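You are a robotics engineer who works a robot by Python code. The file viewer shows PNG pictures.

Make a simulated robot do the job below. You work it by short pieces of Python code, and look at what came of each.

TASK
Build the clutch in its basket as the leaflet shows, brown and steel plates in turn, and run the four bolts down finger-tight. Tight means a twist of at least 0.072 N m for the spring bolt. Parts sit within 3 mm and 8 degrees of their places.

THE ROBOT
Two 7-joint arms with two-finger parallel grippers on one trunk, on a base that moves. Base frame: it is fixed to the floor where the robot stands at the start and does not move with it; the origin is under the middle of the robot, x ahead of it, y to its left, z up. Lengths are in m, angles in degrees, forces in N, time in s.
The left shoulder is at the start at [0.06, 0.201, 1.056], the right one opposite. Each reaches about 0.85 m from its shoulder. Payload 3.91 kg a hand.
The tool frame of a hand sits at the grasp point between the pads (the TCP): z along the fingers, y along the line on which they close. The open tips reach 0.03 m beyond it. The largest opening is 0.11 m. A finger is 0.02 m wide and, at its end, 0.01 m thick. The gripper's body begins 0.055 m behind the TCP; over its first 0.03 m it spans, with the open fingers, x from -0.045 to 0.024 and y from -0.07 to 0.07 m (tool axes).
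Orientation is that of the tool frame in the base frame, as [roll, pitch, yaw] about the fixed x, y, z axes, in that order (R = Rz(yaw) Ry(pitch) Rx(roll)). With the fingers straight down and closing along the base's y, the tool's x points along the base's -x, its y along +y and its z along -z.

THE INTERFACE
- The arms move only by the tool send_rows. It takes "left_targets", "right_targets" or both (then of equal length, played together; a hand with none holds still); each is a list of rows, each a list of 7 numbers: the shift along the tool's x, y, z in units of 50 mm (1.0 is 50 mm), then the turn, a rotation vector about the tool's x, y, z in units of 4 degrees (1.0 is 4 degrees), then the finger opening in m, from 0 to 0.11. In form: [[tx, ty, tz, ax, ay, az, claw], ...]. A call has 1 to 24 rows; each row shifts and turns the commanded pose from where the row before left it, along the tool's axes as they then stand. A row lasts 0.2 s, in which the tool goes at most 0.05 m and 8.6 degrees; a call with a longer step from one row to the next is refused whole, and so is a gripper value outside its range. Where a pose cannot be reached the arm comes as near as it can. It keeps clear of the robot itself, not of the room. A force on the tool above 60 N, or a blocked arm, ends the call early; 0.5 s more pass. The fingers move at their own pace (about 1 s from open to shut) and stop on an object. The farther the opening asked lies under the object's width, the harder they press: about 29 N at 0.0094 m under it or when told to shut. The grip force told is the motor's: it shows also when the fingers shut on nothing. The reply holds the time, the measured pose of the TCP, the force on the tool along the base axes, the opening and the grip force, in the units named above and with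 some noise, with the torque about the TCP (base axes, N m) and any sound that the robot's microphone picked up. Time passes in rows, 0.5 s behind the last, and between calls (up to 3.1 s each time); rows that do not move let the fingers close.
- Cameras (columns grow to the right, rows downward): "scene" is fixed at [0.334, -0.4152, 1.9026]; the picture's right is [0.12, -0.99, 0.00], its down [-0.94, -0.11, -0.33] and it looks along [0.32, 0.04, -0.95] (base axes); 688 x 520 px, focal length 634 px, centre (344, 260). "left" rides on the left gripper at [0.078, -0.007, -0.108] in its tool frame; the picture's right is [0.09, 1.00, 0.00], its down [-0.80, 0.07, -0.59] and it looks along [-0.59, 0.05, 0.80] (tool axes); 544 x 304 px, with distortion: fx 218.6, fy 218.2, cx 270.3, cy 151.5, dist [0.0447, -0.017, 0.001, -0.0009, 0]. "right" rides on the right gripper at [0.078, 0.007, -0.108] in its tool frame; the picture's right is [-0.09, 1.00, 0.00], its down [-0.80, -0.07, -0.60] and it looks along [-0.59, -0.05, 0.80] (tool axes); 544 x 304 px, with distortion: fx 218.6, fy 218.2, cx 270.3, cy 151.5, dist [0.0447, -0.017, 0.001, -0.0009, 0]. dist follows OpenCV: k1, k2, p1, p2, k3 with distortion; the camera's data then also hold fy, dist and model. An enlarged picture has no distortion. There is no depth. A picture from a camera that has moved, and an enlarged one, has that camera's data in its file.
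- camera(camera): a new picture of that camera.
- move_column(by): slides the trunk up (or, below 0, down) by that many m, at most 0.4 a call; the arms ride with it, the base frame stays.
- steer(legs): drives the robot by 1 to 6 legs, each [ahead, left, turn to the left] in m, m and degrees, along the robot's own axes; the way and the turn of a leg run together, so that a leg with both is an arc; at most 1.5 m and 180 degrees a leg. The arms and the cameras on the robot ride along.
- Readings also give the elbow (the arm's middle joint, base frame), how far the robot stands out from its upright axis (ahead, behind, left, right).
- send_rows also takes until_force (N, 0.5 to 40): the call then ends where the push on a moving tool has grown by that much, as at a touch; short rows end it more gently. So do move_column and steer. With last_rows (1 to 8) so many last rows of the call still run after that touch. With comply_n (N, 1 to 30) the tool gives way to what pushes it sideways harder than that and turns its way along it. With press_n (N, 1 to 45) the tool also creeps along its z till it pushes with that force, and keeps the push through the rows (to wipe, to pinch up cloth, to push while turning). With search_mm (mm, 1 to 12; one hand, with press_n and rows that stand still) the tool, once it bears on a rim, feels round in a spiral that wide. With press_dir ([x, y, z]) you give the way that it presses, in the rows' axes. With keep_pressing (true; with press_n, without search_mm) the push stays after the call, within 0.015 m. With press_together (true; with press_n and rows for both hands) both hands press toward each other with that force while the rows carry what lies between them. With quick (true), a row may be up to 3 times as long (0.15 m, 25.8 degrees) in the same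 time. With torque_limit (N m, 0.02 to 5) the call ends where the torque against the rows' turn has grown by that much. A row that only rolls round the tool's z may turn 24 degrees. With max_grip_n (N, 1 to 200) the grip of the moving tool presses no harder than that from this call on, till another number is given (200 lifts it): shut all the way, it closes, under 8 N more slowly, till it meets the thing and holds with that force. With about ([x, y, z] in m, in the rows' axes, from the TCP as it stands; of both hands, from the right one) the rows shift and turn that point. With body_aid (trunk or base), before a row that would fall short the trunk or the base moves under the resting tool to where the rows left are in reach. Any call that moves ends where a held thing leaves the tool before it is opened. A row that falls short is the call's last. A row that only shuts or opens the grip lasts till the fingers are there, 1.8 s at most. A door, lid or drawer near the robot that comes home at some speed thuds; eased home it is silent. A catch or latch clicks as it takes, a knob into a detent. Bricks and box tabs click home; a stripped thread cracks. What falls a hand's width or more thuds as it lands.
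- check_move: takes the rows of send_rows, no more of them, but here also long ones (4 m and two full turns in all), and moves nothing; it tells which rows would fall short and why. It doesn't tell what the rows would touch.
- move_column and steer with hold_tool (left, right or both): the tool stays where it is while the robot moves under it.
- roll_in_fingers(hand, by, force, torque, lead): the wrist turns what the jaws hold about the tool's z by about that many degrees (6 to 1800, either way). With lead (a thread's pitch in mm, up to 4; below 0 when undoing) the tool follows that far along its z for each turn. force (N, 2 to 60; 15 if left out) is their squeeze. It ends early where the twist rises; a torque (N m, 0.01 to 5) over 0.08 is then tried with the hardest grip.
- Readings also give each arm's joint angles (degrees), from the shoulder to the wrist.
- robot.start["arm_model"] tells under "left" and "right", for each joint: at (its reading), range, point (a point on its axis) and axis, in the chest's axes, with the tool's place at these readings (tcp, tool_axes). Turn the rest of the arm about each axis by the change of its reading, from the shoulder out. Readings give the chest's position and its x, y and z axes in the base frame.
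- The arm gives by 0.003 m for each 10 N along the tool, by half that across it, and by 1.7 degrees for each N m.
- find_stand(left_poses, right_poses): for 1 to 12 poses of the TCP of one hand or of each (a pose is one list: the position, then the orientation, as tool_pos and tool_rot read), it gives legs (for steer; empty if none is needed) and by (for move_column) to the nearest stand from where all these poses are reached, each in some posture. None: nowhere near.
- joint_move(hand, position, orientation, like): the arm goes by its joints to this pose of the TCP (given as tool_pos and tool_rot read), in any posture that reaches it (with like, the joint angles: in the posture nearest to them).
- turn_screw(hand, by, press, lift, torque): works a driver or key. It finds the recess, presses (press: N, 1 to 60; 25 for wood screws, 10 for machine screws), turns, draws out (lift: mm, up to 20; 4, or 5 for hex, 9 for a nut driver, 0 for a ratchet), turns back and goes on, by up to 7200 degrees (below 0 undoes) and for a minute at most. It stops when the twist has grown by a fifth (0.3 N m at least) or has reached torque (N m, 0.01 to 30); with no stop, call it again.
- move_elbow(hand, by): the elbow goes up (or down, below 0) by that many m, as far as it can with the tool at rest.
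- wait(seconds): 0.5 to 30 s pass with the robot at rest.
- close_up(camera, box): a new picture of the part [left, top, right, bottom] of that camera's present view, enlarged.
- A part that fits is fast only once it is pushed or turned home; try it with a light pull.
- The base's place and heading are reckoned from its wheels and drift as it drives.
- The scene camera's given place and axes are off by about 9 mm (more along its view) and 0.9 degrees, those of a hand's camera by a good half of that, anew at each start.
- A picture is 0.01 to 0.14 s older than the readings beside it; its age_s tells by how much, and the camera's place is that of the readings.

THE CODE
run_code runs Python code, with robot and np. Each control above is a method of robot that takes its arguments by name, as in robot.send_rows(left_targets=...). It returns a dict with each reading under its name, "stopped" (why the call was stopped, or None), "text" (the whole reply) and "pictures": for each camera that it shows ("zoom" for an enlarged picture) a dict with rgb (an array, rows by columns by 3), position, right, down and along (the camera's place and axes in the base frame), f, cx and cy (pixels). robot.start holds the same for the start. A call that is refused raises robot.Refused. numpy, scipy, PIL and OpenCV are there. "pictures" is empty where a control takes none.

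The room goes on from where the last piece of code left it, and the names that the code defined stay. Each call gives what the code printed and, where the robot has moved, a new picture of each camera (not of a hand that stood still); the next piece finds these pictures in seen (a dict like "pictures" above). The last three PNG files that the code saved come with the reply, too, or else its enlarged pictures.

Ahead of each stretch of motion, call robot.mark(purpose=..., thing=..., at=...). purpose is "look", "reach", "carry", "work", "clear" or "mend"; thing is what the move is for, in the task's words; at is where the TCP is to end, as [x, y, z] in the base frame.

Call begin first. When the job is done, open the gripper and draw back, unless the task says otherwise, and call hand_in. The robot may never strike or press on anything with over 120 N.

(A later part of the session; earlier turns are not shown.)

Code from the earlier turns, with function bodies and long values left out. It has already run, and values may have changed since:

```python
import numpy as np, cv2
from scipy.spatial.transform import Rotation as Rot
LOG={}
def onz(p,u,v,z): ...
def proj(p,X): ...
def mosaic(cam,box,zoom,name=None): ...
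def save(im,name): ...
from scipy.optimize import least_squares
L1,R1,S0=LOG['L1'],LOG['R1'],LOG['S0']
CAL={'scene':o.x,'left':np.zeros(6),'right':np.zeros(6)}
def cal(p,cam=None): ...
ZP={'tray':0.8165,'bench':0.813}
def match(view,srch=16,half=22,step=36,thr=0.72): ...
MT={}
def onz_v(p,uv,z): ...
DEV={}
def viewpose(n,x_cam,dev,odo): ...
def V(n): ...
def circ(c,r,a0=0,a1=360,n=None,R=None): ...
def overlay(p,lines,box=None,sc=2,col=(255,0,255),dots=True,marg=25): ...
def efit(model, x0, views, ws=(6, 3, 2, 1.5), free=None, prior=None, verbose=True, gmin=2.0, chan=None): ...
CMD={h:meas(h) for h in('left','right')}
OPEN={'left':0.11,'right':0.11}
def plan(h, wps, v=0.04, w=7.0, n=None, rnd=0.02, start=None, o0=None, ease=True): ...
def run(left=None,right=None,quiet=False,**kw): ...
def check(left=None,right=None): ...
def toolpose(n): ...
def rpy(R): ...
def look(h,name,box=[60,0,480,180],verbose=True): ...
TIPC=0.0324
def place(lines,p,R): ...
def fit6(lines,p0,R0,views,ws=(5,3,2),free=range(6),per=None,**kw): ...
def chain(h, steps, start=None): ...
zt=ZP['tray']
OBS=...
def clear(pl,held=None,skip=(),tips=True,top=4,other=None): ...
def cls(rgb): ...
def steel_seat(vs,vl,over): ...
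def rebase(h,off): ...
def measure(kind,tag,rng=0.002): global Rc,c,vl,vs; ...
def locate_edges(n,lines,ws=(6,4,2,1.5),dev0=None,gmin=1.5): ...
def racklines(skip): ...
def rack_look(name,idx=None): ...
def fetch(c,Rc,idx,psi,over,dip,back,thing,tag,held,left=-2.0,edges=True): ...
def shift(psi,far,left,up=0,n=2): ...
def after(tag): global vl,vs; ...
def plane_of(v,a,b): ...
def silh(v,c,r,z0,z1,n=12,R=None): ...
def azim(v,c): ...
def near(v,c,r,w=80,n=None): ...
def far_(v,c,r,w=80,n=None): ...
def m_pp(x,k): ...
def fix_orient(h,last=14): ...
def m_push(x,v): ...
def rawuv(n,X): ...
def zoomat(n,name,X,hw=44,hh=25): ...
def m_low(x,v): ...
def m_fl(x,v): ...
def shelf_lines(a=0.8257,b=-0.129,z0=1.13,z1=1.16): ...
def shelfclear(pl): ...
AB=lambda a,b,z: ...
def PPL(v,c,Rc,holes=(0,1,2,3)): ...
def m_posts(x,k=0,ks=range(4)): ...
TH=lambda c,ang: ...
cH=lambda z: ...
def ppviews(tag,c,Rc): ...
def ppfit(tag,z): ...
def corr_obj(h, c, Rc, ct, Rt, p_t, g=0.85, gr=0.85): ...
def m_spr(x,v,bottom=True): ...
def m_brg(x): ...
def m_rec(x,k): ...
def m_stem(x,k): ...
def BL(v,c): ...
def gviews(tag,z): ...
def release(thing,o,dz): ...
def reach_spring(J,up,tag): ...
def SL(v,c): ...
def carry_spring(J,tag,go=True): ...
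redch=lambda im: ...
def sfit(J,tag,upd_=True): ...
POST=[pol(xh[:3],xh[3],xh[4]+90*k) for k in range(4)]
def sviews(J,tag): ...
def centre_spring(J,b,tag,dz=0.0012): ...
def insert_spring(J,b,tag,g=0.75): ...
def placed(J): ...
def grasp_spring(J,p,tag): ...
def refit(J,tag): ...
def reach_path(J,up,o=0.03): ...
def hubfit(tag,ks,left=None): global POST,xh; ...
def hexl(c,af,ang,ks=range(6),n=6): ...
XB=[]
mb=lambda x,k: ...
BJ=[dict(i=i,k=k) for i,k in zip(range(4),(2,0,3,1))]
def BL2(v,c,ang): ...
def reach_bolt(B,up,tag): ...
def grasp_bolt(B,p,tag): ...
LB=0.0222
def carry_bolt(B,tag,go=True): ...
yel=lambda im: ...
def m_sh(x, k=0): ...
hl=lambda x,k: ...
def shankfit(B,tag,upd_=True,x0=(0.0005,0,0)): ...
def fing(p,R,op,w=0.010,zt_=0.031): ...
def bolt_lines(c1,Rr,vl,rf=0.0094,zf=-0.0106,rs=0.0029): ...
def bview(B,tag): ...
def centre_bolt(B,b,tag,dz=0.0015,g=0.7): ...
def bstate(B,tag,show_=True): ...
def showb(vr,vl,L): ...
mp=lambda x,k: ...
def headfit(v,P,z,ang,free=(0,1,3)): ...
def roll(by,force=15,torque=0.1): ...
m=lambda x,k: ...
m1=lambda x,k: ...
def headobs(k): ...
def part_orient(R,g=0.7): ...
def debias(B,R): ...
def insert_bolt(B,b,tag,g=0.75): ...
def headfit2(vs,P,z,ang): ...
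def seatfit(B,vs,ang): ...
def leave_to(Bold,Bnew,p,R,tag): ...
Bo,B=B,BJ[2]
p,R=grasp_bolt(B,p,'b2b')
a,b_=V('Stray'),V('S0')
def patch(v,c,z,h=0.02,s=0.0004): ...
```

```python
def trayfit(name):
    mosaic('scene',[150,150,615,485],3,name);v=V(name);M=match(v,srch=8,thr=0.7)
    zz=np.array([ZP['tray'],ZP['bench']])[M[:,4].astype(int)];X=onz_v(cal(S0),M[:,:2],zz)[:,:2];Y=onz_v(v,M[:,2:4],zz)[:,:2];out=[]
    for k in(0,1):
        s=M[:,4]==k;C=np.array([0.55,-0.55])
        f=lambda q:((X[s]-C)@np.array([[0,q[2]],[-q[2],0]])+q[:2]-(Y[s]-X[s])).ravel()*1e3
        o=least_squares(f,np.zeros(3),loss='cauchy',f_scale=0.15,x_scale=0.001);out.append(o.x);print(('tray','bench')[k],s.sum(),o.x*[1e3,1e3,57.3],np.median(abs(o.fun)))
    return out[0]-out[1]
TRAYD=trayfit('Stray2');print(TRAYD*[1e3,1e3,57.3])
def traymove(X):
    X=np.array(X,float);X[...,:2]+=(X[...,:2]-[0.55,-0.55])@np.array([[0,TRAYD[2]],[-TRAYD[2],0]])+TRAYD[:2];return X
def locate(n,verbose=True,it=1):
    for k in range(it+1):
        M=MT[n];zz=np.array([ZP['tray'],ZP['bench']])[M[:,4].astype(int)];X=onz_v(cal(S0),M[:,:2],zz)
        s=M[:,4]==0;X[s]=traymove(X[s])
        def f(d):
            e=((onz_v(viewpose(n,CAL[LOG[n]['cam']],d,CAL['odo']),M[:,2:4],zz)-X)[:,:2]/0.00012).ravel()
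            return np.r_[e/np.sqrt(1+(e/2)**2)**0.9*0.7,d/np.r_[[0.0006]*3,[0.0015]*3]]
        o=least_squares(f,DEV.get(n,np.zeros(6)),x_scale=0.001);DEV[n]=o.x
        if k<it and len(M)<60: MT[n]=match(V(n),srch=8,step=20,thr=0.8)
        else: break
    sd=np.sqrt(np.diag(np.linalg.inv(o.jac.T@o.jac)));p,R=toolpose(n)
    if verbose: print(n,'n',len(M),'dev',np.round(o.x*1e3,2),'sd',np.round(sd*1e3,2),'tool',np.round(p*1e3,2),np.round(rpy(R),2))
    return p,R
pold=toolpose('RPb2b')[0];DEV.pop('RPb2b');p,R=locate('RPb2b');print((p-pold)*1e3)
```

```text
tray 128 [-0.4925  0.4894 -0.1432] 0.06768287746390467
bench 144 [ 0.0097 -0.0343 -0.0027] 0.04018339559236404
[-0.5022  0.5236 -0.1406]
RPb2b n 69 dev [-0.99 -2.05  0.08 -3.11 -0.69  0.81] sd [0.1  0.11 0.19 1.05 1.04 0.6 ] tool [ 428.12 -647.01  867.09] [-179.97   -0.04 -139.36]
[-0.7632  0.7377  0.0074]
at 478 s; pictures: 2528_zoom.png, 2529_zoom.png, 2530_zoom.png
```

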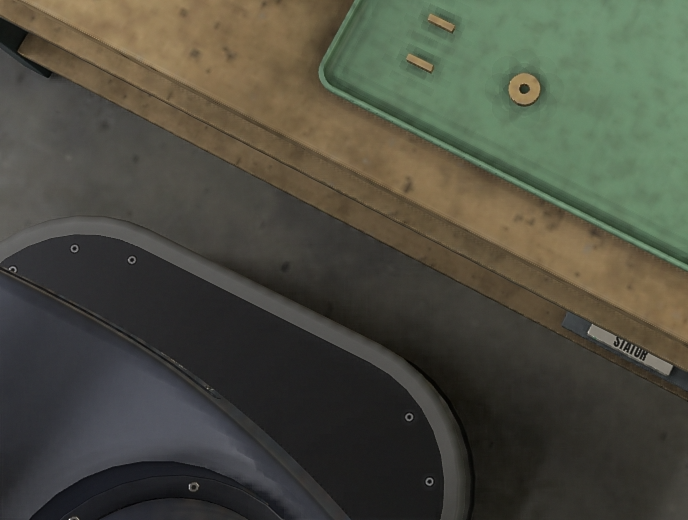

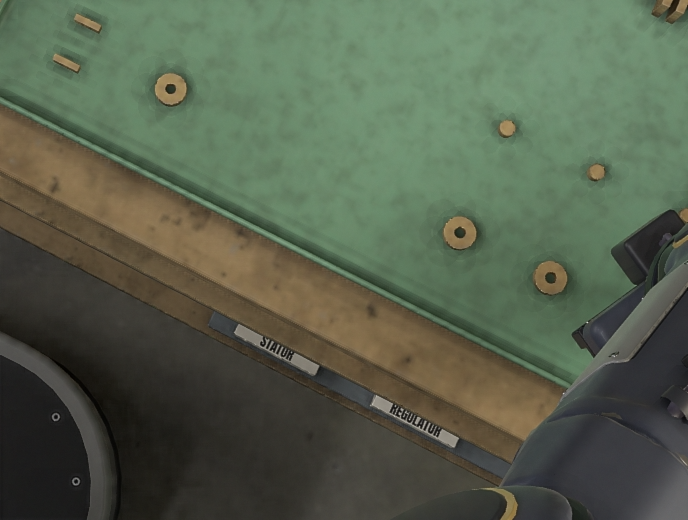

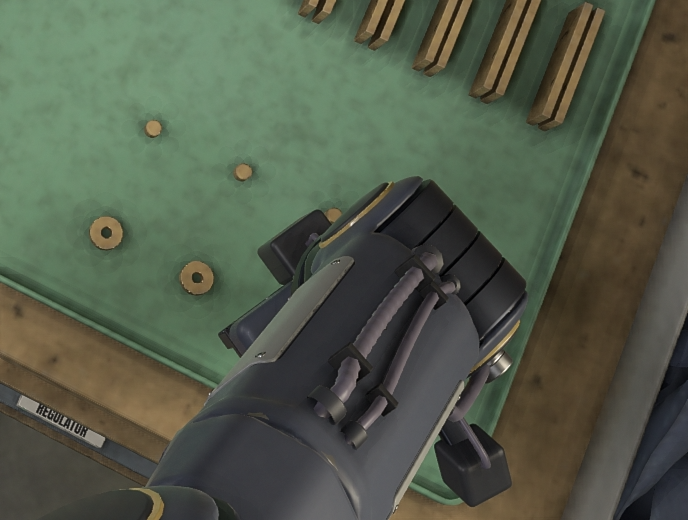

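```python
CMD['right']=(p+[0.0003,-0.0002,0],CMD['right'][1]);debias(B,R)
def carry_bolt(B,tag,go=True,hz=0.007):
    OBS.pop('bolt%d'%B['i'],None);pc,R0=CMD['right'];P=POST[B['k']];Rq=B['Rq'];bt=B['pt']+B['Rt']@[0,0,-LB]
    hov=P+[0,0,hz]-Rq@bt;d=hov-pc;d[2]=0;D=np.linalg.norm(d);u=d/D;top=0.024-hz
    pl=plan('right',[(pc+[-0.0003,0.0002,0.04],R0,0),(hov-0.12*u+[0,0,top-0.012],Rq,0),(hov-0.045*u+[0,0,top+0.001],Rq,0),(hov+[0,0,top],Rq,0),(hov,Rq,0)],v=0.037,w=8,rnd=0.008)
    pl=pl[:-1]+plan('right',[(hov,Rq,0)],n=2,ease=False,start=pl[-2][:2],o0=0)
    held=np.vstack([bt+circ([0,0,0],0.0025,0,360,8)@B['Rt'].T,bt+circ([0,0,0.011],0.0095,0,360,20)@B['Rt'].T])
    clear([(a,b,0.012) for a,b,_ in pl],held,other='left',top=7,skip=['bench']);shelfclear(pl)
    if not go: return pl
    robot.mark(purpose='carry',thing='bolt',at=[float(x) for x in hov-[0,0,hz+0.0057]])
    r=run(right=pl);return bview(B,tag)
pl=carry_bolt(B,'b2c',go=False);check(right=pl)
rebase('right',np.array([0,0.0008,0]))
b,Rc=carry_bolt(B,'b2c')
```

```text
clearance: [(('held', 'posts'), 7, 20), (('held', 'set3'), 8, 20), (('hand', 'head0'), 13, 20), (('held', 'brg2'), 15, 20), (('hand', 'head2'), 16, 20), (('held', 'pp2'), 16, 20), (('hand', 'set3'), 19, 20)]
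shelf clearance mm [166. 154. 144. 135. 126. 117. 108.  99.  90.  81.  72.  63.  54.  45. 200. 200. 200. 200. 200. 200. 200.]
right 21 rows: every row is in reach
clearance: [(('held', 'posts'), 7, 20), (('held', 'set3'), 8, 20), (('hand', 'head0'), 13, 20), (('held', 'brg2'), 15, 20), (('hand', 'head2'), 16, 20), (('held', 'pp2'), 16, 20), (('hand', 'set3'), 19, 20)]
shelf clearance mm [166. 154. 145. 135. 126. 117. 108.  99.  90.  81.  72.  63.  54.  45. 200. 200. 200. 200. 200. 200. 200.]
t 483.3 stopped: None {"right joints allow a turn about the tool's z of": [210.0, -170.0]}
  right pos [0.7569, -0.1455, 0.9678] rot [180.0, 0.5, -139.3] F [-1.1, -0.3, -0.4] T [-0.02, -0.03, 0.01] open 0.0116 grip 23.2 
    q [-32.6, 63.1, 5.5, 55.3, -21.7, 74.4, -16.0] elbow [0.4781, -0.2713, 1.2576] err [-0.6 -1.4  4.4] chest z 1.0567
tip by tool [ 0.3432  0.5262 11.0617] axis [-0.3863 -0.3686] F [-1.1, -0.3, -0.4] T [-0.02, -0.03, 0.01] yaw 220.70302163360176 tool [-0.0755  0.0863 56.6661]
at 483 s; pictures: scene, right, m.png
```

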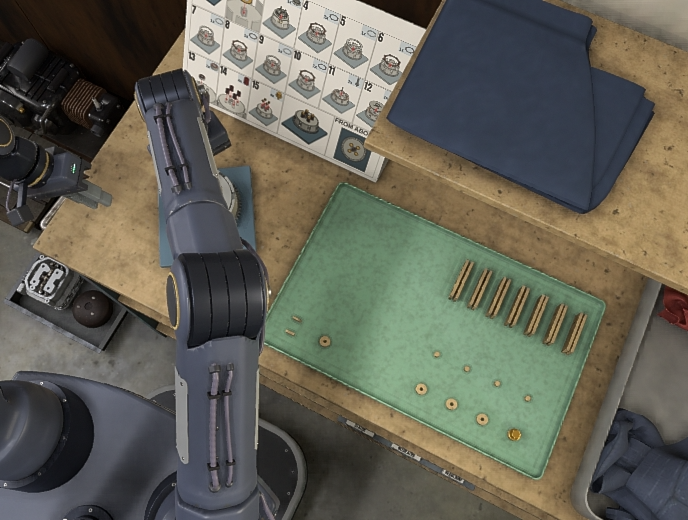

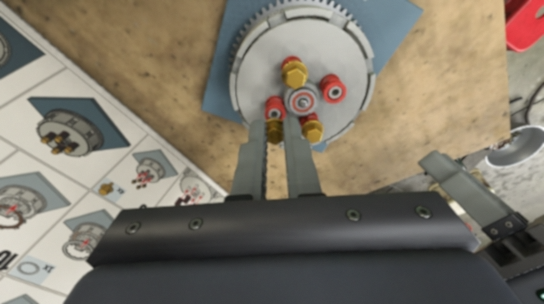

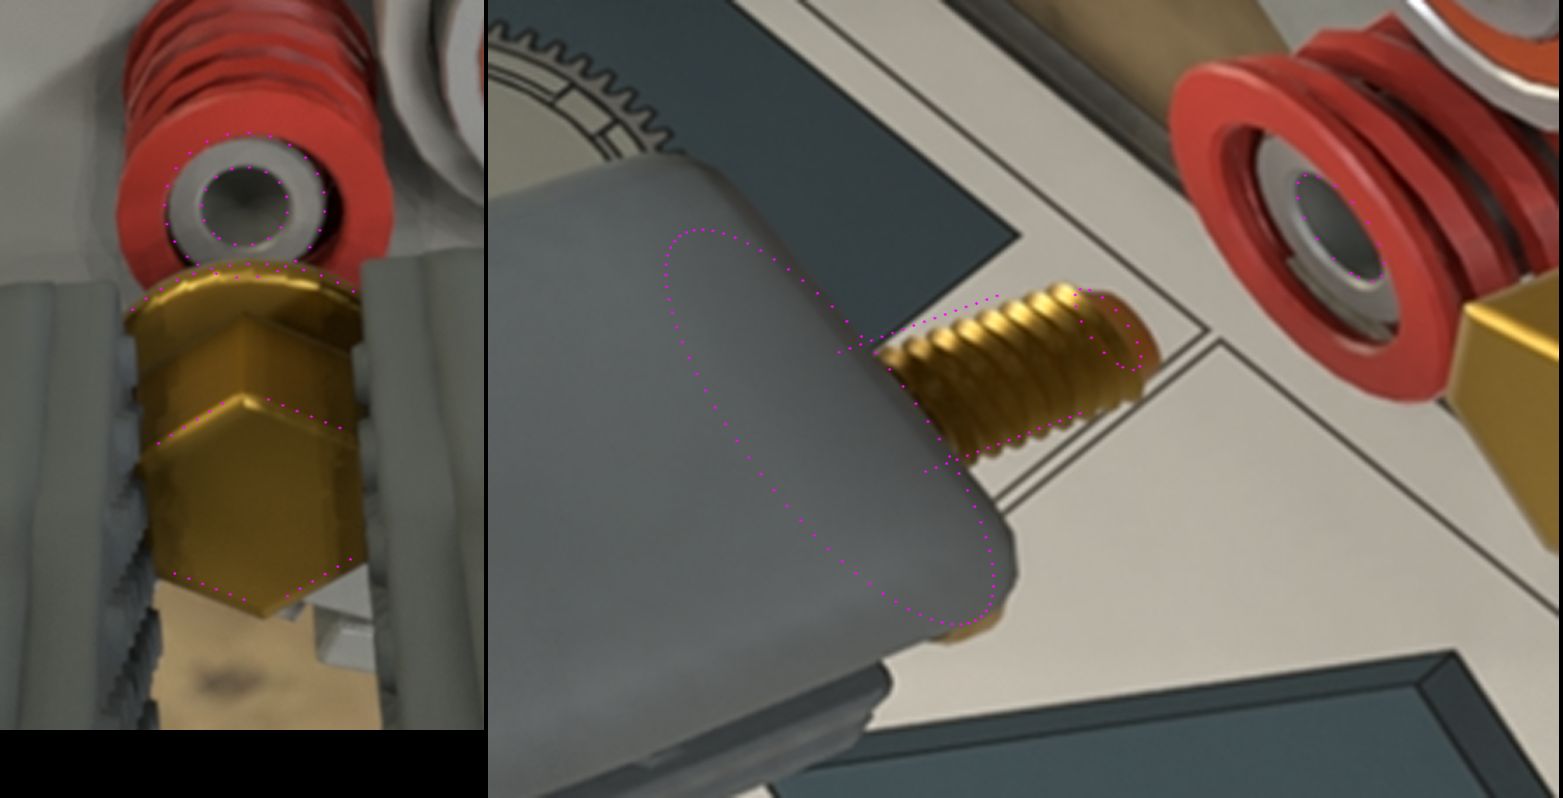

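```python
def shankfit(B,tag,upd_=True,x0=(0,0,0)):
    vl=V('L'+tag);p,R=toolpose('RP'+tag);c=p+R@B['pt'];Rc=R@B['Rt'];P=POST[B['k']];ex=R[:,0]
    def pose(x):
        Rr=Rot.from_rotvec(np.cross(ex,[0,0,1.])*x[1]).as_matrix()@Rc;return c+ex*x[0]+[0,0,x[2]],Rr
    def m(x,k=0):
        c1,Rr=pose(x);t=c1+Rr@[0,0,-LB];a=azim(vl,t)-np.degrees(np.arctan2(Rr[1,0],Rr[0,0]))
        return silh(vl,t,x[3],0.003,0.008,20,R=Rr)+[circ(t,0.002,a-40,a+40,10,R=Rr)]
    vb=dict(vl,rgb=cv2.GaussianBlur(vl['rgb'],(0,0),1.2))
    x=efit(m,np.r_[x0,0.0028],[vb],ws=(4,3,2),prior=lambda x:np.array([x[1]/0.01,(x[3]-0.00275)/0.00005]));print('shift',x[0]*1e3,'lean',np.degrees(x[1]),'dz',x[2]*1e3,'r',x[3]*1e3)
    c1,Rr=pose(x);b=c1+Rr@[0,0,-LB];print('tip by fit',(b-P)*1e3,'axis',np.degrees(Rr[:2,2]))
    if upd_: B.update(pt=R.T@(c1-p),Rt=R.T@Rr);print('in hand',B['pt']*1e3)
    save(overlay(vl,m(x)+[circ(P,0.0027,0,340,18)],sc=4,marg=30),'m2');return b,Rr
b,Rc=shankfit(B,'b2c',True,(-0.0005,0,-0.0006))
b,Rc=centre_bolt(B,b,'b2d',dz=0.002,g=0.7)
```

```text
fit: n 52, med 0.22 px, inliers 0.83
shift -0.4324552876028396 lean -0.07074754919385161 dz -0.5743634061411153 r 2.7671430399112102
tip by fit [ 0.6918  0.8261 10.4914] axis [-0.4399 -0.4147]
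in hand [-0.6238  0.0488 23.9822]
tip by tool [ 0.2689 -0.2784  3.6956] axis [-0.4503 -0.4169] F [0.0, 0.7, -0.1] T [0.01, -0.03, 0.01] yaw 220.66637689314115 tool [-0.5071 -1.0197 49.8701]
at 484 s; pictures: scene, right, m2.png, m.png
```

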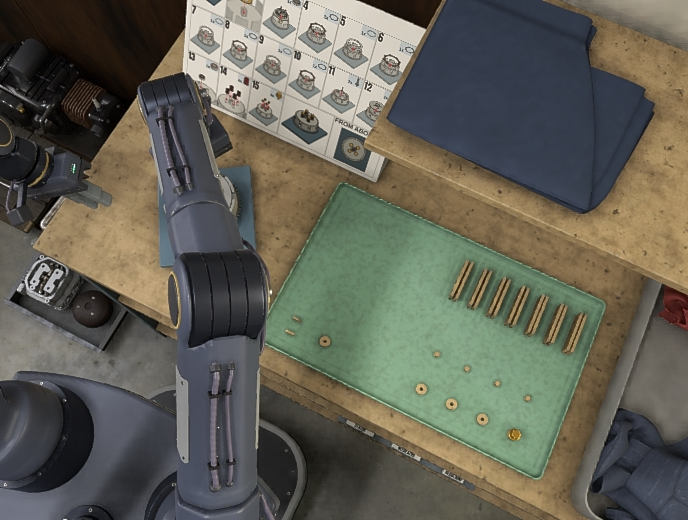

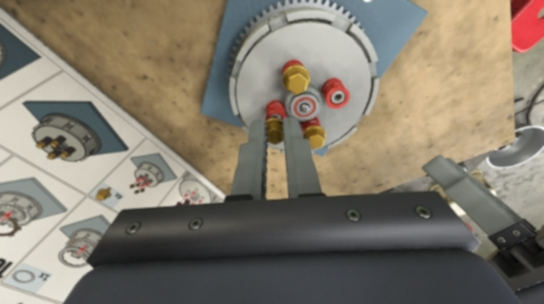

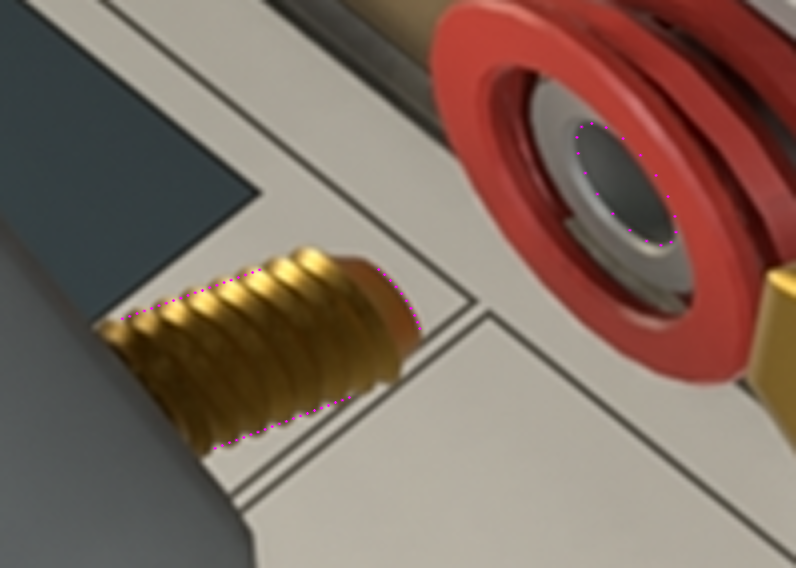

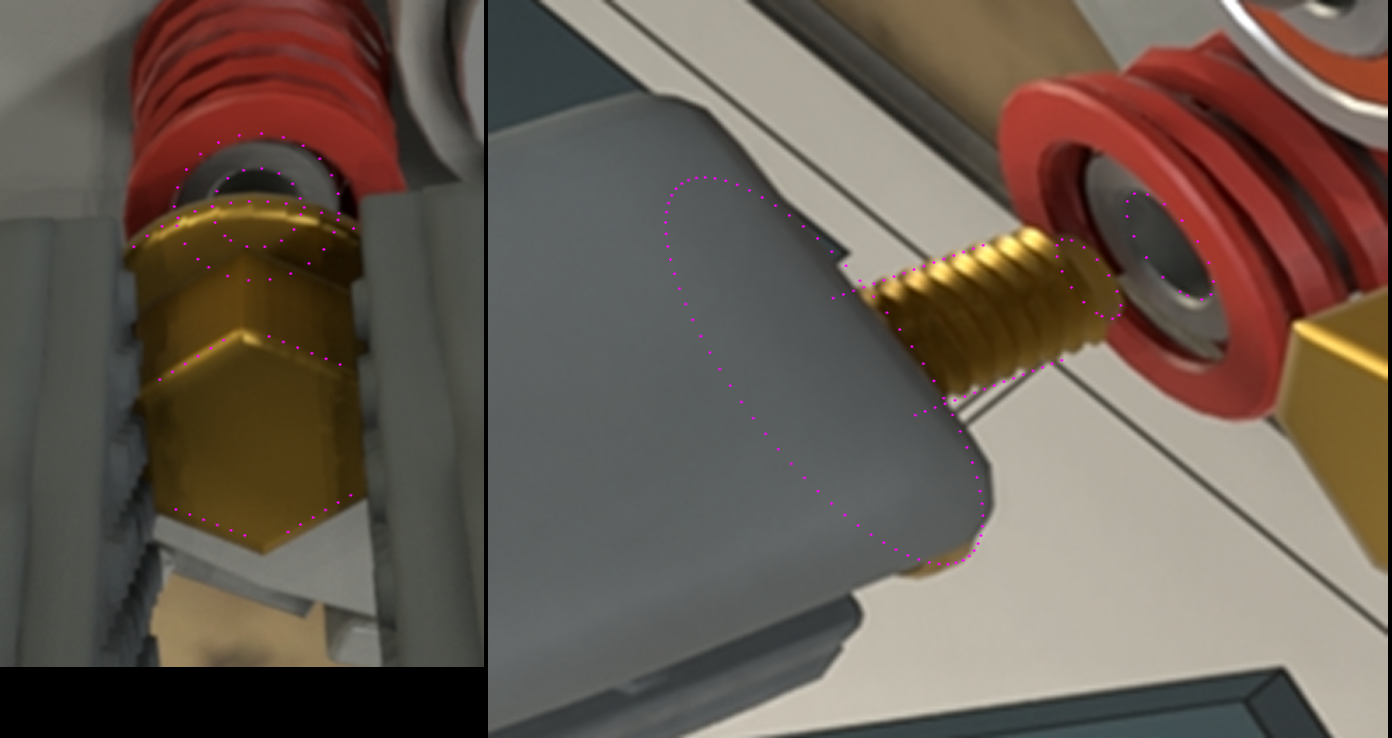

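```python
def insert_bolt(B,b,Rc,tag,g=0.75):
    P=POST[B['k']];bt=B['pt']+B['Rt']@[0,0,-LB];h=b[2]-P[2]
    ax=np.cross(Rc[:,2],[0,0,1.]);Rt=Rot.from_rotvec(ax).as_matrix()@Rc
    p0,R_=corr_obj('right',b,Rc,P+[0,0,h],Rt,bt,g=g,gr=0.75)
    pl=[(p0+[0,0,-0.3*h],R_,0)];pl+=chain('right',[(p0+[0,0,-h-0.002],R_,0,2),(p0+[0,0,-h-0.0085],R_,0,4)],start=pl[0][:2])
    robot.mark(purpose='carry',thing='bolt',at=[float(x) for x in p0+[0,0,-h-0.0057]])
    r=run(right=pl,until_force=3);b,Rc=bview(B,tag)
    CMD['right']=(toolpose('RP'+tag)[0] if r['stopped'] else CMD['right'][0],R_);return b,Rc
b,Rc=insert_bolt(B,b,Rc,'b2e')
```

```text
t 486.1 stopped: stopped in row 7 (right hand): the force on the tool changed by as much as was asked; the commanded pose now lies on the row's line, as far along as the tool got {"right joints allow a turn about the tool's z of": [210.0, -170.0], 'stopped in row 7 (right hand)': "the force on the tool changed by as much as was asked; the commanded pose now lies on the row's line, as far along as the tool got"}
  right pos [0.7571, -0.1437, 0.9521] rot [-179.8, -0.3, -139.2] F [0.2, -2.0, 2.0] T [-0.05, -0.02, -0.01] open 0.0116 grip 22.8 
    q [-32.5, 64.6, 5.0, 55.7, -22.1, 73.2, -15.7] elbow [0.4843, -0.27, 1.2479] err [0. 0. 0.] chest z 1.0568
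tip by tool [-0.0135  0.3502 -6.0959] axis [0.0187 0.2982] F [0.2, -2.0, 2.0] T [-0.05, -0.02, -0.01] yaw 220.69916442575573 tool [-0.4112  0.185  40.0891]
at 486 s; pictures: scene, right, m.png
```

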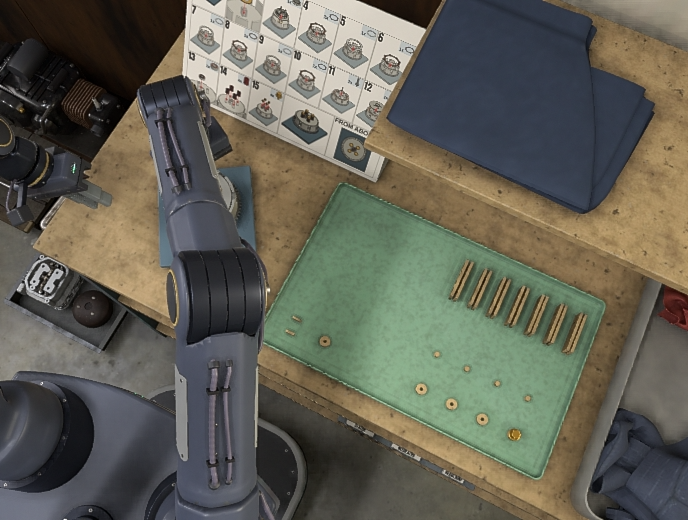

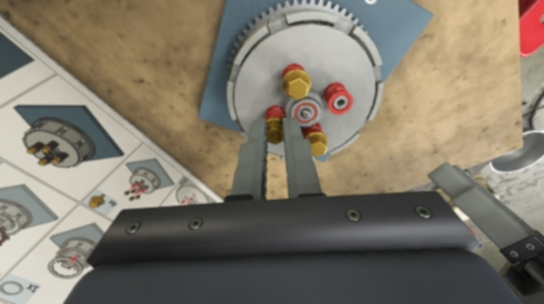

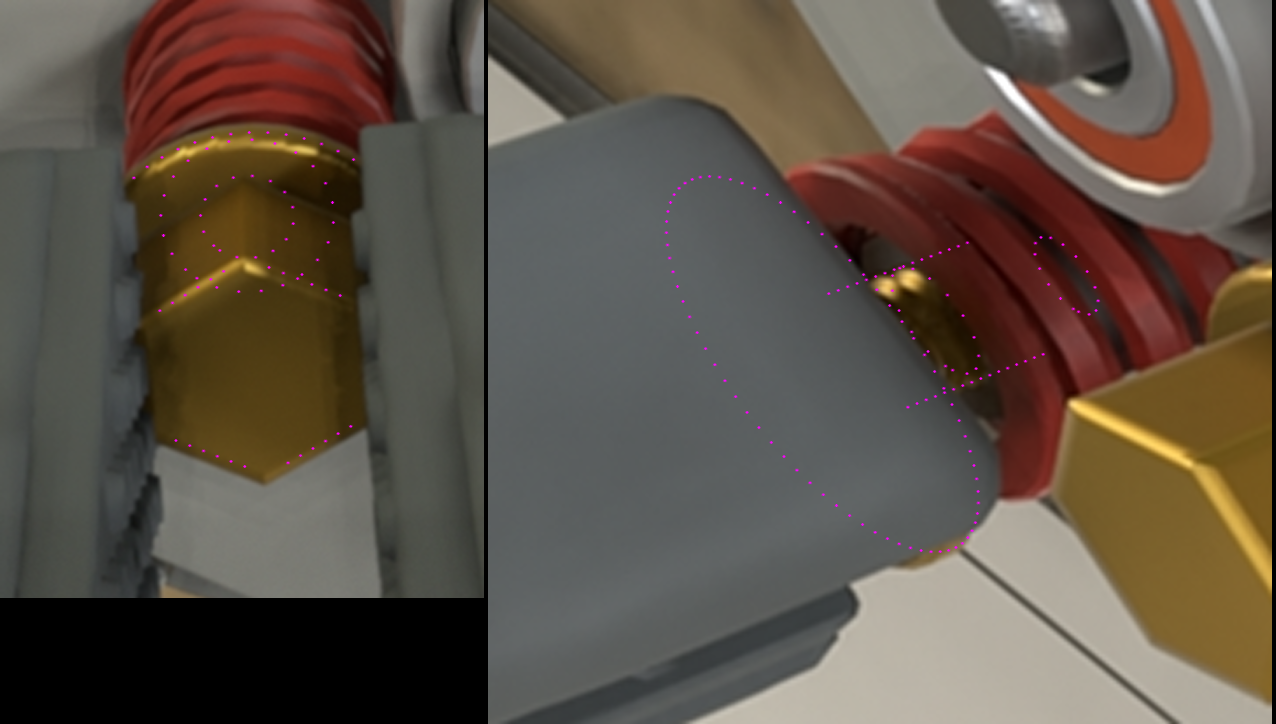

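```python
P=POST[B['k']];R_=CMD['right'][1];p0=CMD['right'][0]
robot.mark(purpose='work',thing='bolt',at=[float(x) for x in p0+[0,0,-0.002]])
r=run(right=[(p0,R_,0.017),(p0+[0,-0.0004,0.0014],R_,0.017)],max_grip_n=200,quiet=True)
p,R,vr,vl=bstate(B,'b2g')
ok=np.linalg.norm((p-P)[:2]-0.0005*R[:2,0])<0.0012 and 0.0405<(p-P)[2]<0.043
print('ok',ok)
if ok:
    r=roll(1800);p,R,vr,vl=bstate(B,'b2i');xx=seatfit(B,[vr,vl],rpy(R)[2]+90)
```

```text
t 487.2 tool-post [-0.21  0.02 41.23] rpy [-179.82   -0.42 -139.29] F [-0.4, -0.1, -1.1] T [-0.01, 0.0, -0.01] open 0.0175 q7 -15.8
ok True
stopped: None
['t: 554.0', 'right_tool_pos: [0.7595, -0.1429, 0.9519]', 'right_tool_rot: [-179.4, 0.4, 29.6]', 'right_force: [0.0, 0.1, 0.5]', 'right_mean force: [0.17, -0.27, -0.22]', 'right_wrist_torque: [-0.01, 0.01, 0.0]', 'right_opening: 0.0199', 'right_grasp_force: 0.0', 'right_joint angles: [-48.7, 68.7, -33.5, 55.1, 15.1, 72.8, 157.2]', 'right_elbow: [0.4645, -0.1812, 1.2528]', 'fingers rolled: 1270.0', 'strokes: 8']
t 554.0 tool-post [ 0.98  1.35 40.18] rpy [-179.51    0.42   29.65] F [0.0, 0.1, 0.5] T [-0.01, 0.01, 0.0] open 0.0199 q7 157.2
fit: n 61, med 0.53 px, inliers 0.62
head top over post [ 0.222   0.5713 12.8456] ang 54.698211033933546
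at 554 s; pictures: scene, right, m.png
```

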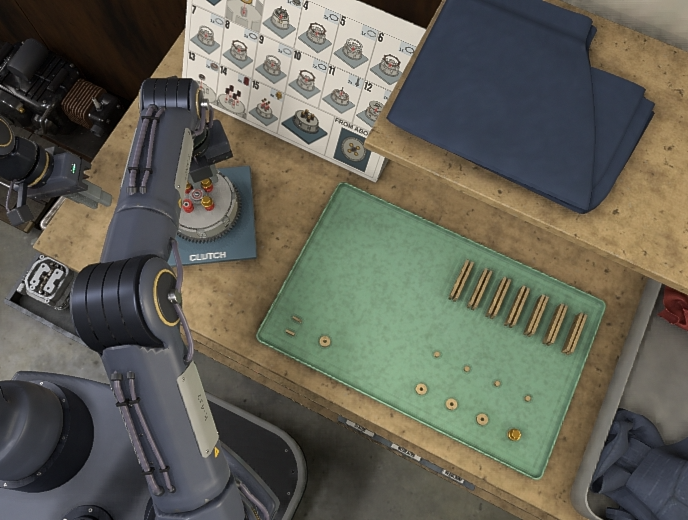

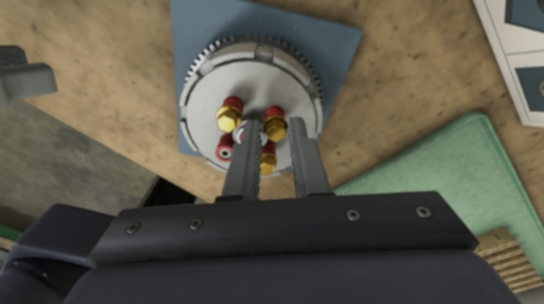

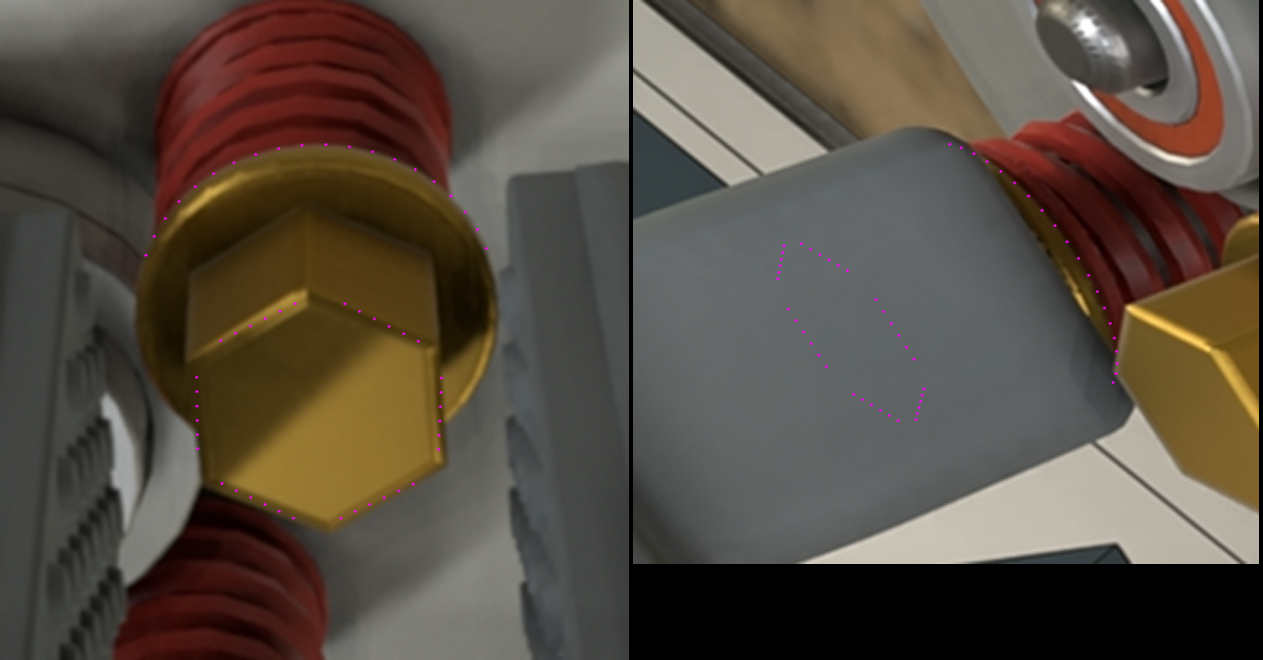

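```python
r=roll(540);p,R,vr,vl=bstate(B,'b2j');xx=seatfit(B,[vr,vl],rpy(R)[2]+90)
```

```text
stopped: the twist at the wrist rose to the torque asked for
['t: 589.0', 'right_tool_pos: [0.76, -0.144, 0.9519]', 'right_tool_rot: [179.7, -1.1, -158.8]', 'right_force: [-1.3, 0.0, -0.6]', 'right_mean force: [-0.13, 0.1, 0.07]', 'right_wrist_torque: [0.01, 0.0, 0.02]', 'right_opening: 0.0203', 'right_grasp_force: 0.0', 'right_joint angles: [-34.4, 65.3, 0.2, 54.0, -17.0, 74.2, 1.0]', 'right_elbow: [0.4848, -0.2579, 1.2497]', 'fingers rolled: 184.0', 'strokes: 5', 'stopped: the twist at the wrist rose to the torque asked for']
t 589.0 tool-post [ 0.74 -0.37 40.22] rpy [ 179.61   -1.18 -158.87] F [-1.3, 0.0, -0.6] T [0.01, 0.0, 0.02] open 0.0203 q7 1.0
fit: n 59, med 0.38 px, inliers 0.64
head top over post [ 0.2065  0.4051 12.4248] ang 50.59375802137022
at 589 s; pictures: scene, right, m.png
```

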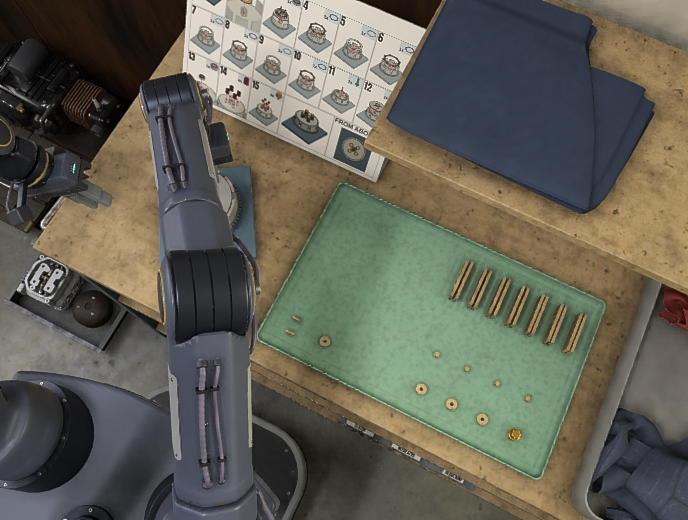

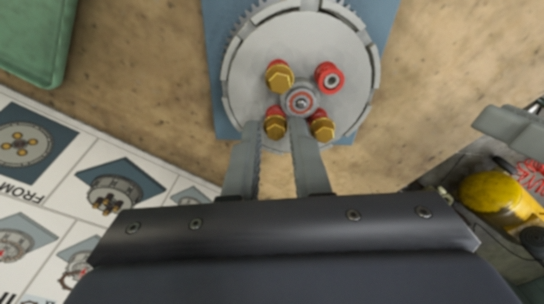

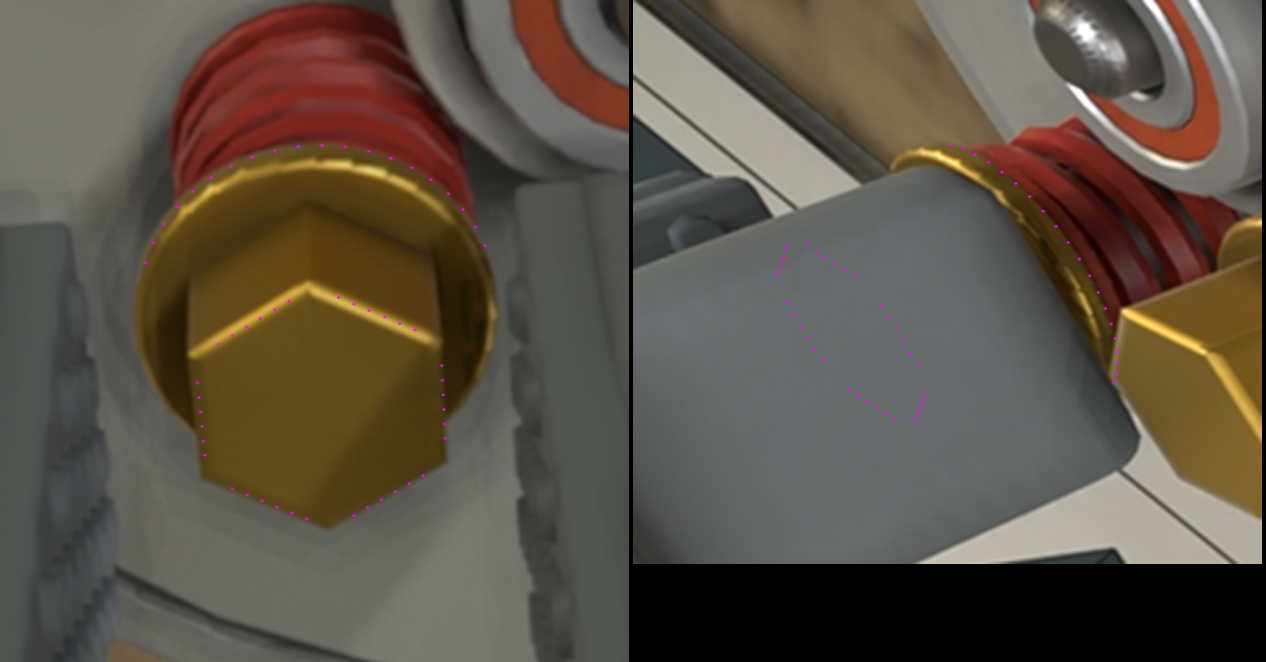

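```python
XB[3][:3]=traymove(XB[3][:3]);Bn=BJ[3];x=XB[3]
Bn['g']=np.array([x[0],x[1],x[5]+0.0023+TIPC])+0.001*Bn['Rp'][:,0];Bn['h']=Bn['g']+[0,0,0.014]
Bo,B=B,Bn;p,R=leave_to(Bo,B,p,R,'b3a')
```

```text
clearance: [(('hand', 'bolt3'), 8, 18), (('hand', 'head3'), 13, 0), (('hand', 'head2'), 15, 0), (('hand', 'head0'), 22, 0)]
right 20 rows: every row is in reach
shelf clearance mm [200. 200. 200. 200.  40.  49.  58.  67.  76.  85.  94. 103. 112. 121. 130. 139. 150. 160. 165.]
clearance: [(('hand', 'bolt3'), 8, 18), (('hand', 'head3'), 14, 0), (('hand', 'head2'), 15, 0), (('hand', 'head0'), 24, 0)]
t 594.6 stopped: None {"right joints allow a turn about the tool's z of": [320.0, -90.0]}
  right pos [0.4074, -0.6951, 0.8807] rot [179.8, 0.2, -139.5] F [0.3, 1.0, 0.6] T [0.0, 0.0, -0.02] open 0.0233 grip 0.0 
    q [38.2, 29.5, -5.8, 90.5, -15.7, 47.6, -93.1] elbow [0.2652, -0.5143, 1.2956] err [-1.   3.4 -2.4] chest z 1.0557
RPb3a n 35 dev [-0.48 -2.07 -0.11 -2.5   1.11 -0.36] sd [0.15 0.18 0.29 1.18 1.26 0.92] tool [ 407.48 -696.34  879.43] [ 179.92    0.02 -139.49]
true-cmd [-0.9468  2.1477 -3.6272] [ 0.0746  0.0434 -0.187 ]
fit: n 48, med 0.22 px, inliers 0.75
bolt off [ 0.1308 -0.1191  0.    ] [ 1.0382 -1.6284 -0.4188]
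at 595 s; pictures: scene, right, m.png
```

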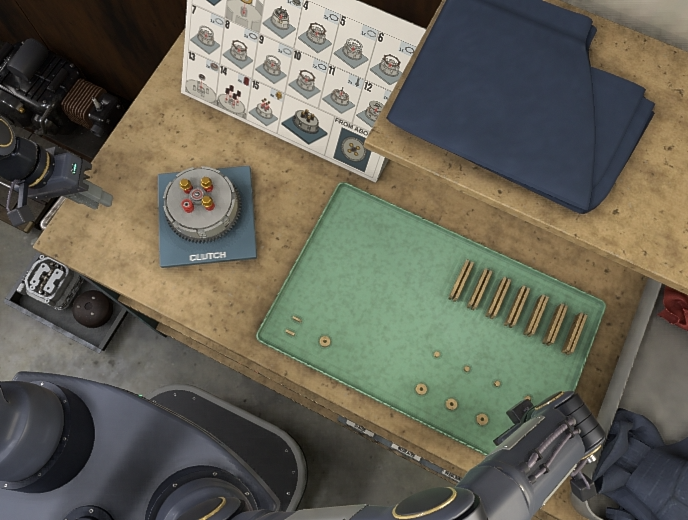

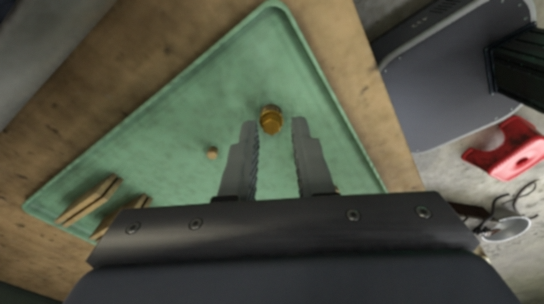

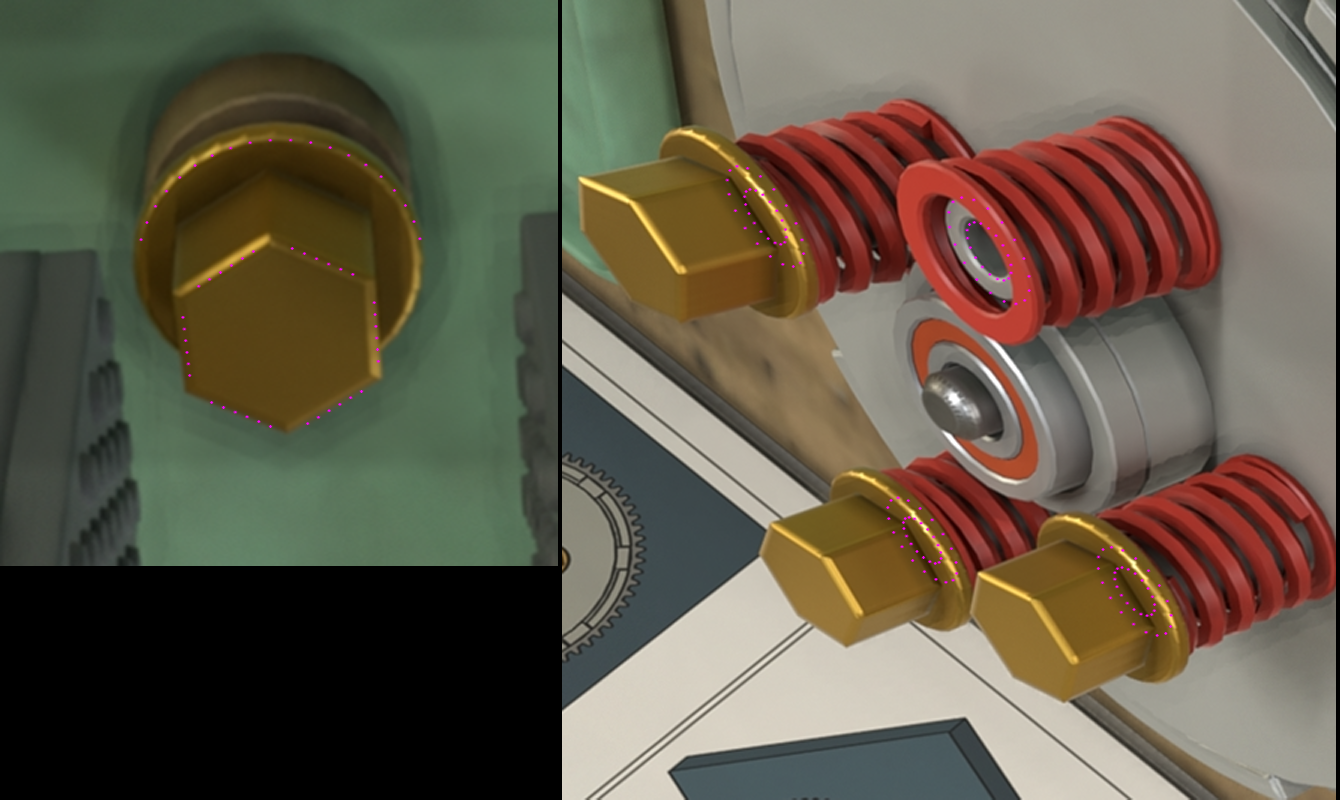

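```python
def grasp_bolt(B,p,tag):
    s=XB[B['i']];g=B['g'];R_=B['Rp']
    rebase('right',(p-CMD['right'][0])*[0.7,0.7,1.0])
    mid=np.r_[g[:2]*0.8+CMD['right'][0][:2]*0.2,g[2]+0.006]
    r=run(right=chain('right',[(mid,R_,0.023,1),(g,R_,0.021,2)]),quiet=True)
    p,R=look('right','RP'+tag+'0',verbose=False);e=p-g;print('before closing',e*1e3)
    rebase('right',e*0.6)
    r=run(right=[(g,R_,0.021)]+[(g,R_,0.0)]*4,max_grip_n=25)
    p,R=look('right','RP'+tag);print('true-cmd',(p-CMD['right'][0])*1e3,'tips over flange',((p+TIPC*R[:,2])[2]-s[5])*1e3)
    v=zoomat('RP'+tag,'R'+tag,[s[:3],[s[0],s[1],zt]],44,25)
    L=[B['L'][k] for k in (0,1,3,4)]+[circ([0,0,s[5]-s[2]],s[6],220.7-40,220.7+40,14)]
    c0=s[:3]-R[:,1]*((s[:3]-p)@R[:,1]+0.00005)
    c,Rc=fit6(L,c0,np.eye(3),[v],ws=(6,3,2),free=[0,1,5]);print('moved',(c-s[:3])*1e3,rpy(Rc))
    B.update(L=L,pt=R.T@(c-p),Rt=R.T@Rc);print('in hand',B['pt']*1e3)
    save(overlay(v,place(L,c,Rc),sc=2.5,marg=70),'m');rebase('right',p-CMD['right'][0]);return p,R
mosaic('scene',[160,160,245,240],6,'Shb3');vs=[V('Shb3'),V('Lb3a')]
x=efit(lambda x,k:[circ(x,0.0027,0,340,18)],POST[1],vs,ws=(4,2,1.5),free=[0,1]);print('post 1 moved',(x-POST[1])*1e3);POST[1]=x
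p,R=grasp_bolt(B,p,'b3b')
```

```text
fit: n 31, med 0.39 px, inliers 0.87
post 1 moved [-0.1635 -0.2593  0.    ]
before closing [ 0.0728 -0.3852 -0.4046]
t 597.8 stopped: None {'left_mean force': [-0.13, -0.12, -0.06], 'right_mean force': [0.01, 0.15, 0.09], "right joints allow a turn about the tool's z of": [320.0, -100.0]}
  right pos [0.4079, -0.6961, 0.8703] rot [-180.0, 0.4, -139.5] F [-0.4, -0.2, -1.5] T [0.0, 0.01, 0.02] open 0.0116 grip 24.1 
    q [38.7, 30.7, -5.7, 90.3, -15.6, 46.1, -93.4] elbow [0.2688, -0.5179, 1.2935] err [-0.5  2.4  1.2] chest z 1.0557
RPb3b n 31 dev [-0.68 -1.56 -0.36 -2.33  2.22  1.72] sd [0.17 0.15 0.28 1.23 1.25 0.94] tool [ 407.46 -698.15  869.85] [-179.99    0.1  -139.48]
true-cmd [-0.9672  0.3364  0.7987] tips over flange 3.098740912410136
fit: n 29, med 0.26 px, inliers 0.76
moved [-0.0623  0.6929 -0.0001] [ 0.      0.     -0.5388]
in hand [-1.8714 -0.3115 26.3807]
at 598 s; pictures: scene, right, m.png
```

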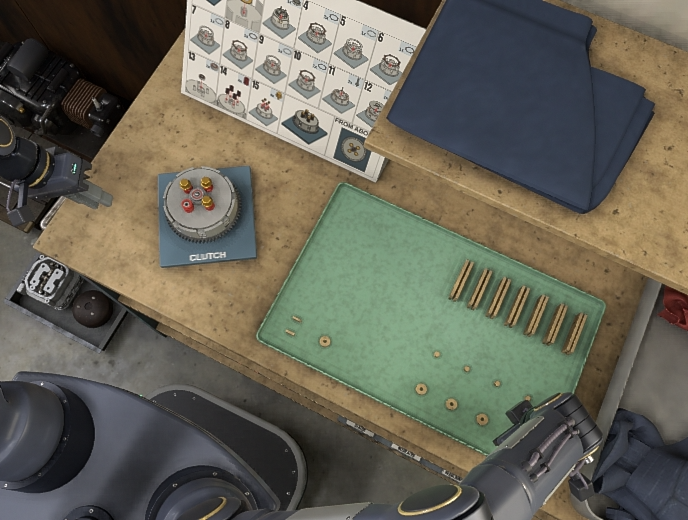

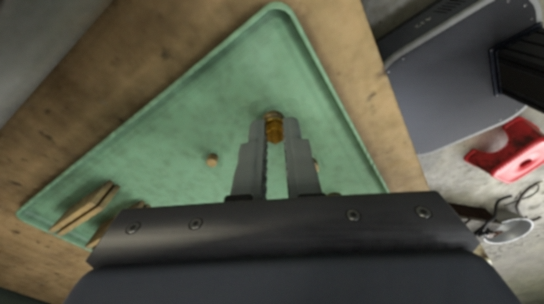

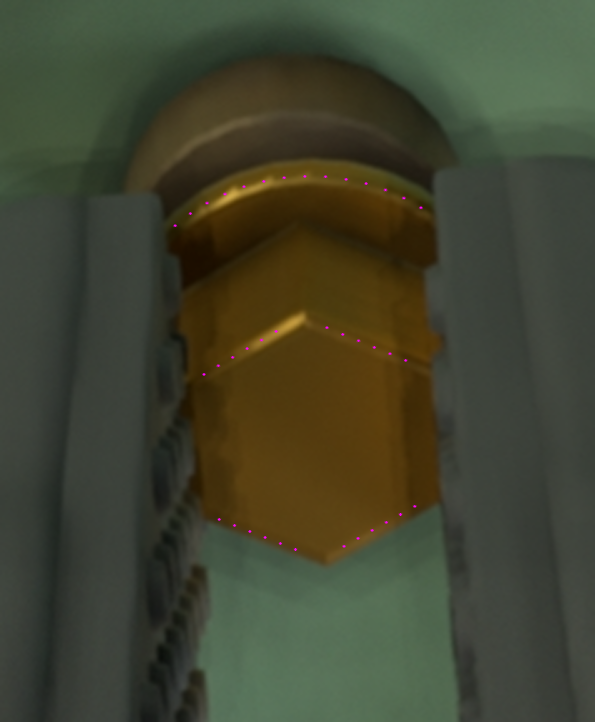

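```python
debias(B,R);B['pt']=B['pt']+[-0.0004,0.0002,0]
pl=carry_bolt(B,'b3c',go=False);check(right=pl)
rebase('right',np.array([0,0.0008,0]))
b,Rc=carry_bolt(B,'b3c');b2,Rc2=shankfit(B,'b3c',False)
```

```text
clearance: [(('held', 'posts'), 7, 22), (('held', 'set1'), 8, 22), (('hand', 'head2'), 14, 22), (('held', 'brg2'), 16, 22), (('held', 'pp2'), 16, 22), (('hand', 'head0'), 18, 22), (('held', 'head2'), 20, 19)]
shelf clearance mm [166. 154. 148. 142. 137. 131. 125. 119. 114. 108. 102.  96.  91.  85.  79.  73. 200. 200. 200. 200. 200. 200. 200.]
right 23 rows: every row is in reach
clearance: [(('held', 'posts'), 7, 22), (('held', 'set1'), 8, 22), (('hand', 'head2'), 14, 22), (('held', 'brg2'), 16, 22), (('held', 'pp2'), 16, 22), (('hand', 'head0'), 18, 22), (('held', 'head2'), 20, 19)]
shelf clearance mm [166. 155. 148. 143. 137. 131. 125. 120. 114. 108. 102.  97.  91.  85.  79.  73. 200. 200. 200. 200. 200. 200. 200.]
t 603.5 stopped: None {"right joints allow a turn about the tool's z of": [220.0, -180.0]}
  right pos [0.7163, -0.1193, 0.9675] rot [-180.0, 0.3, -139.5] F [-0.2, 0.0, 0.4] T [0.04, -0.02, -0.02] open 0.0116 grip 24.1 
    q [-35.3, 58.3, 6.4, 66.3, -22.3, 69.8, -9.9] elbow [0.4597, -0.2688, 1.2806] err [ 1.9 -1.7  1.3] chest z 1.0573
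tip by tool [ 1.8306 -1.7353  8.2379] axis [-0.172   0.0111] F [-0.2, 0.0, 0.4] T [0.04, -0.02, -0.02] yaw 220.57195714582195 tool [ 0.5333 -2.5625 56.6125]
fit: n 52, med 0.24 px, inliers 0.96
shift -0.0331428579537788 lean -0.07422382464892231 dz 0.3181466280120102 r 2.87133759887316
tip by fit [ 1.8776 -1.6951  8.5563] axis [-0.2284 -0.0372]
at 604 s; pictures: scene, right, m.png, m2.png
```

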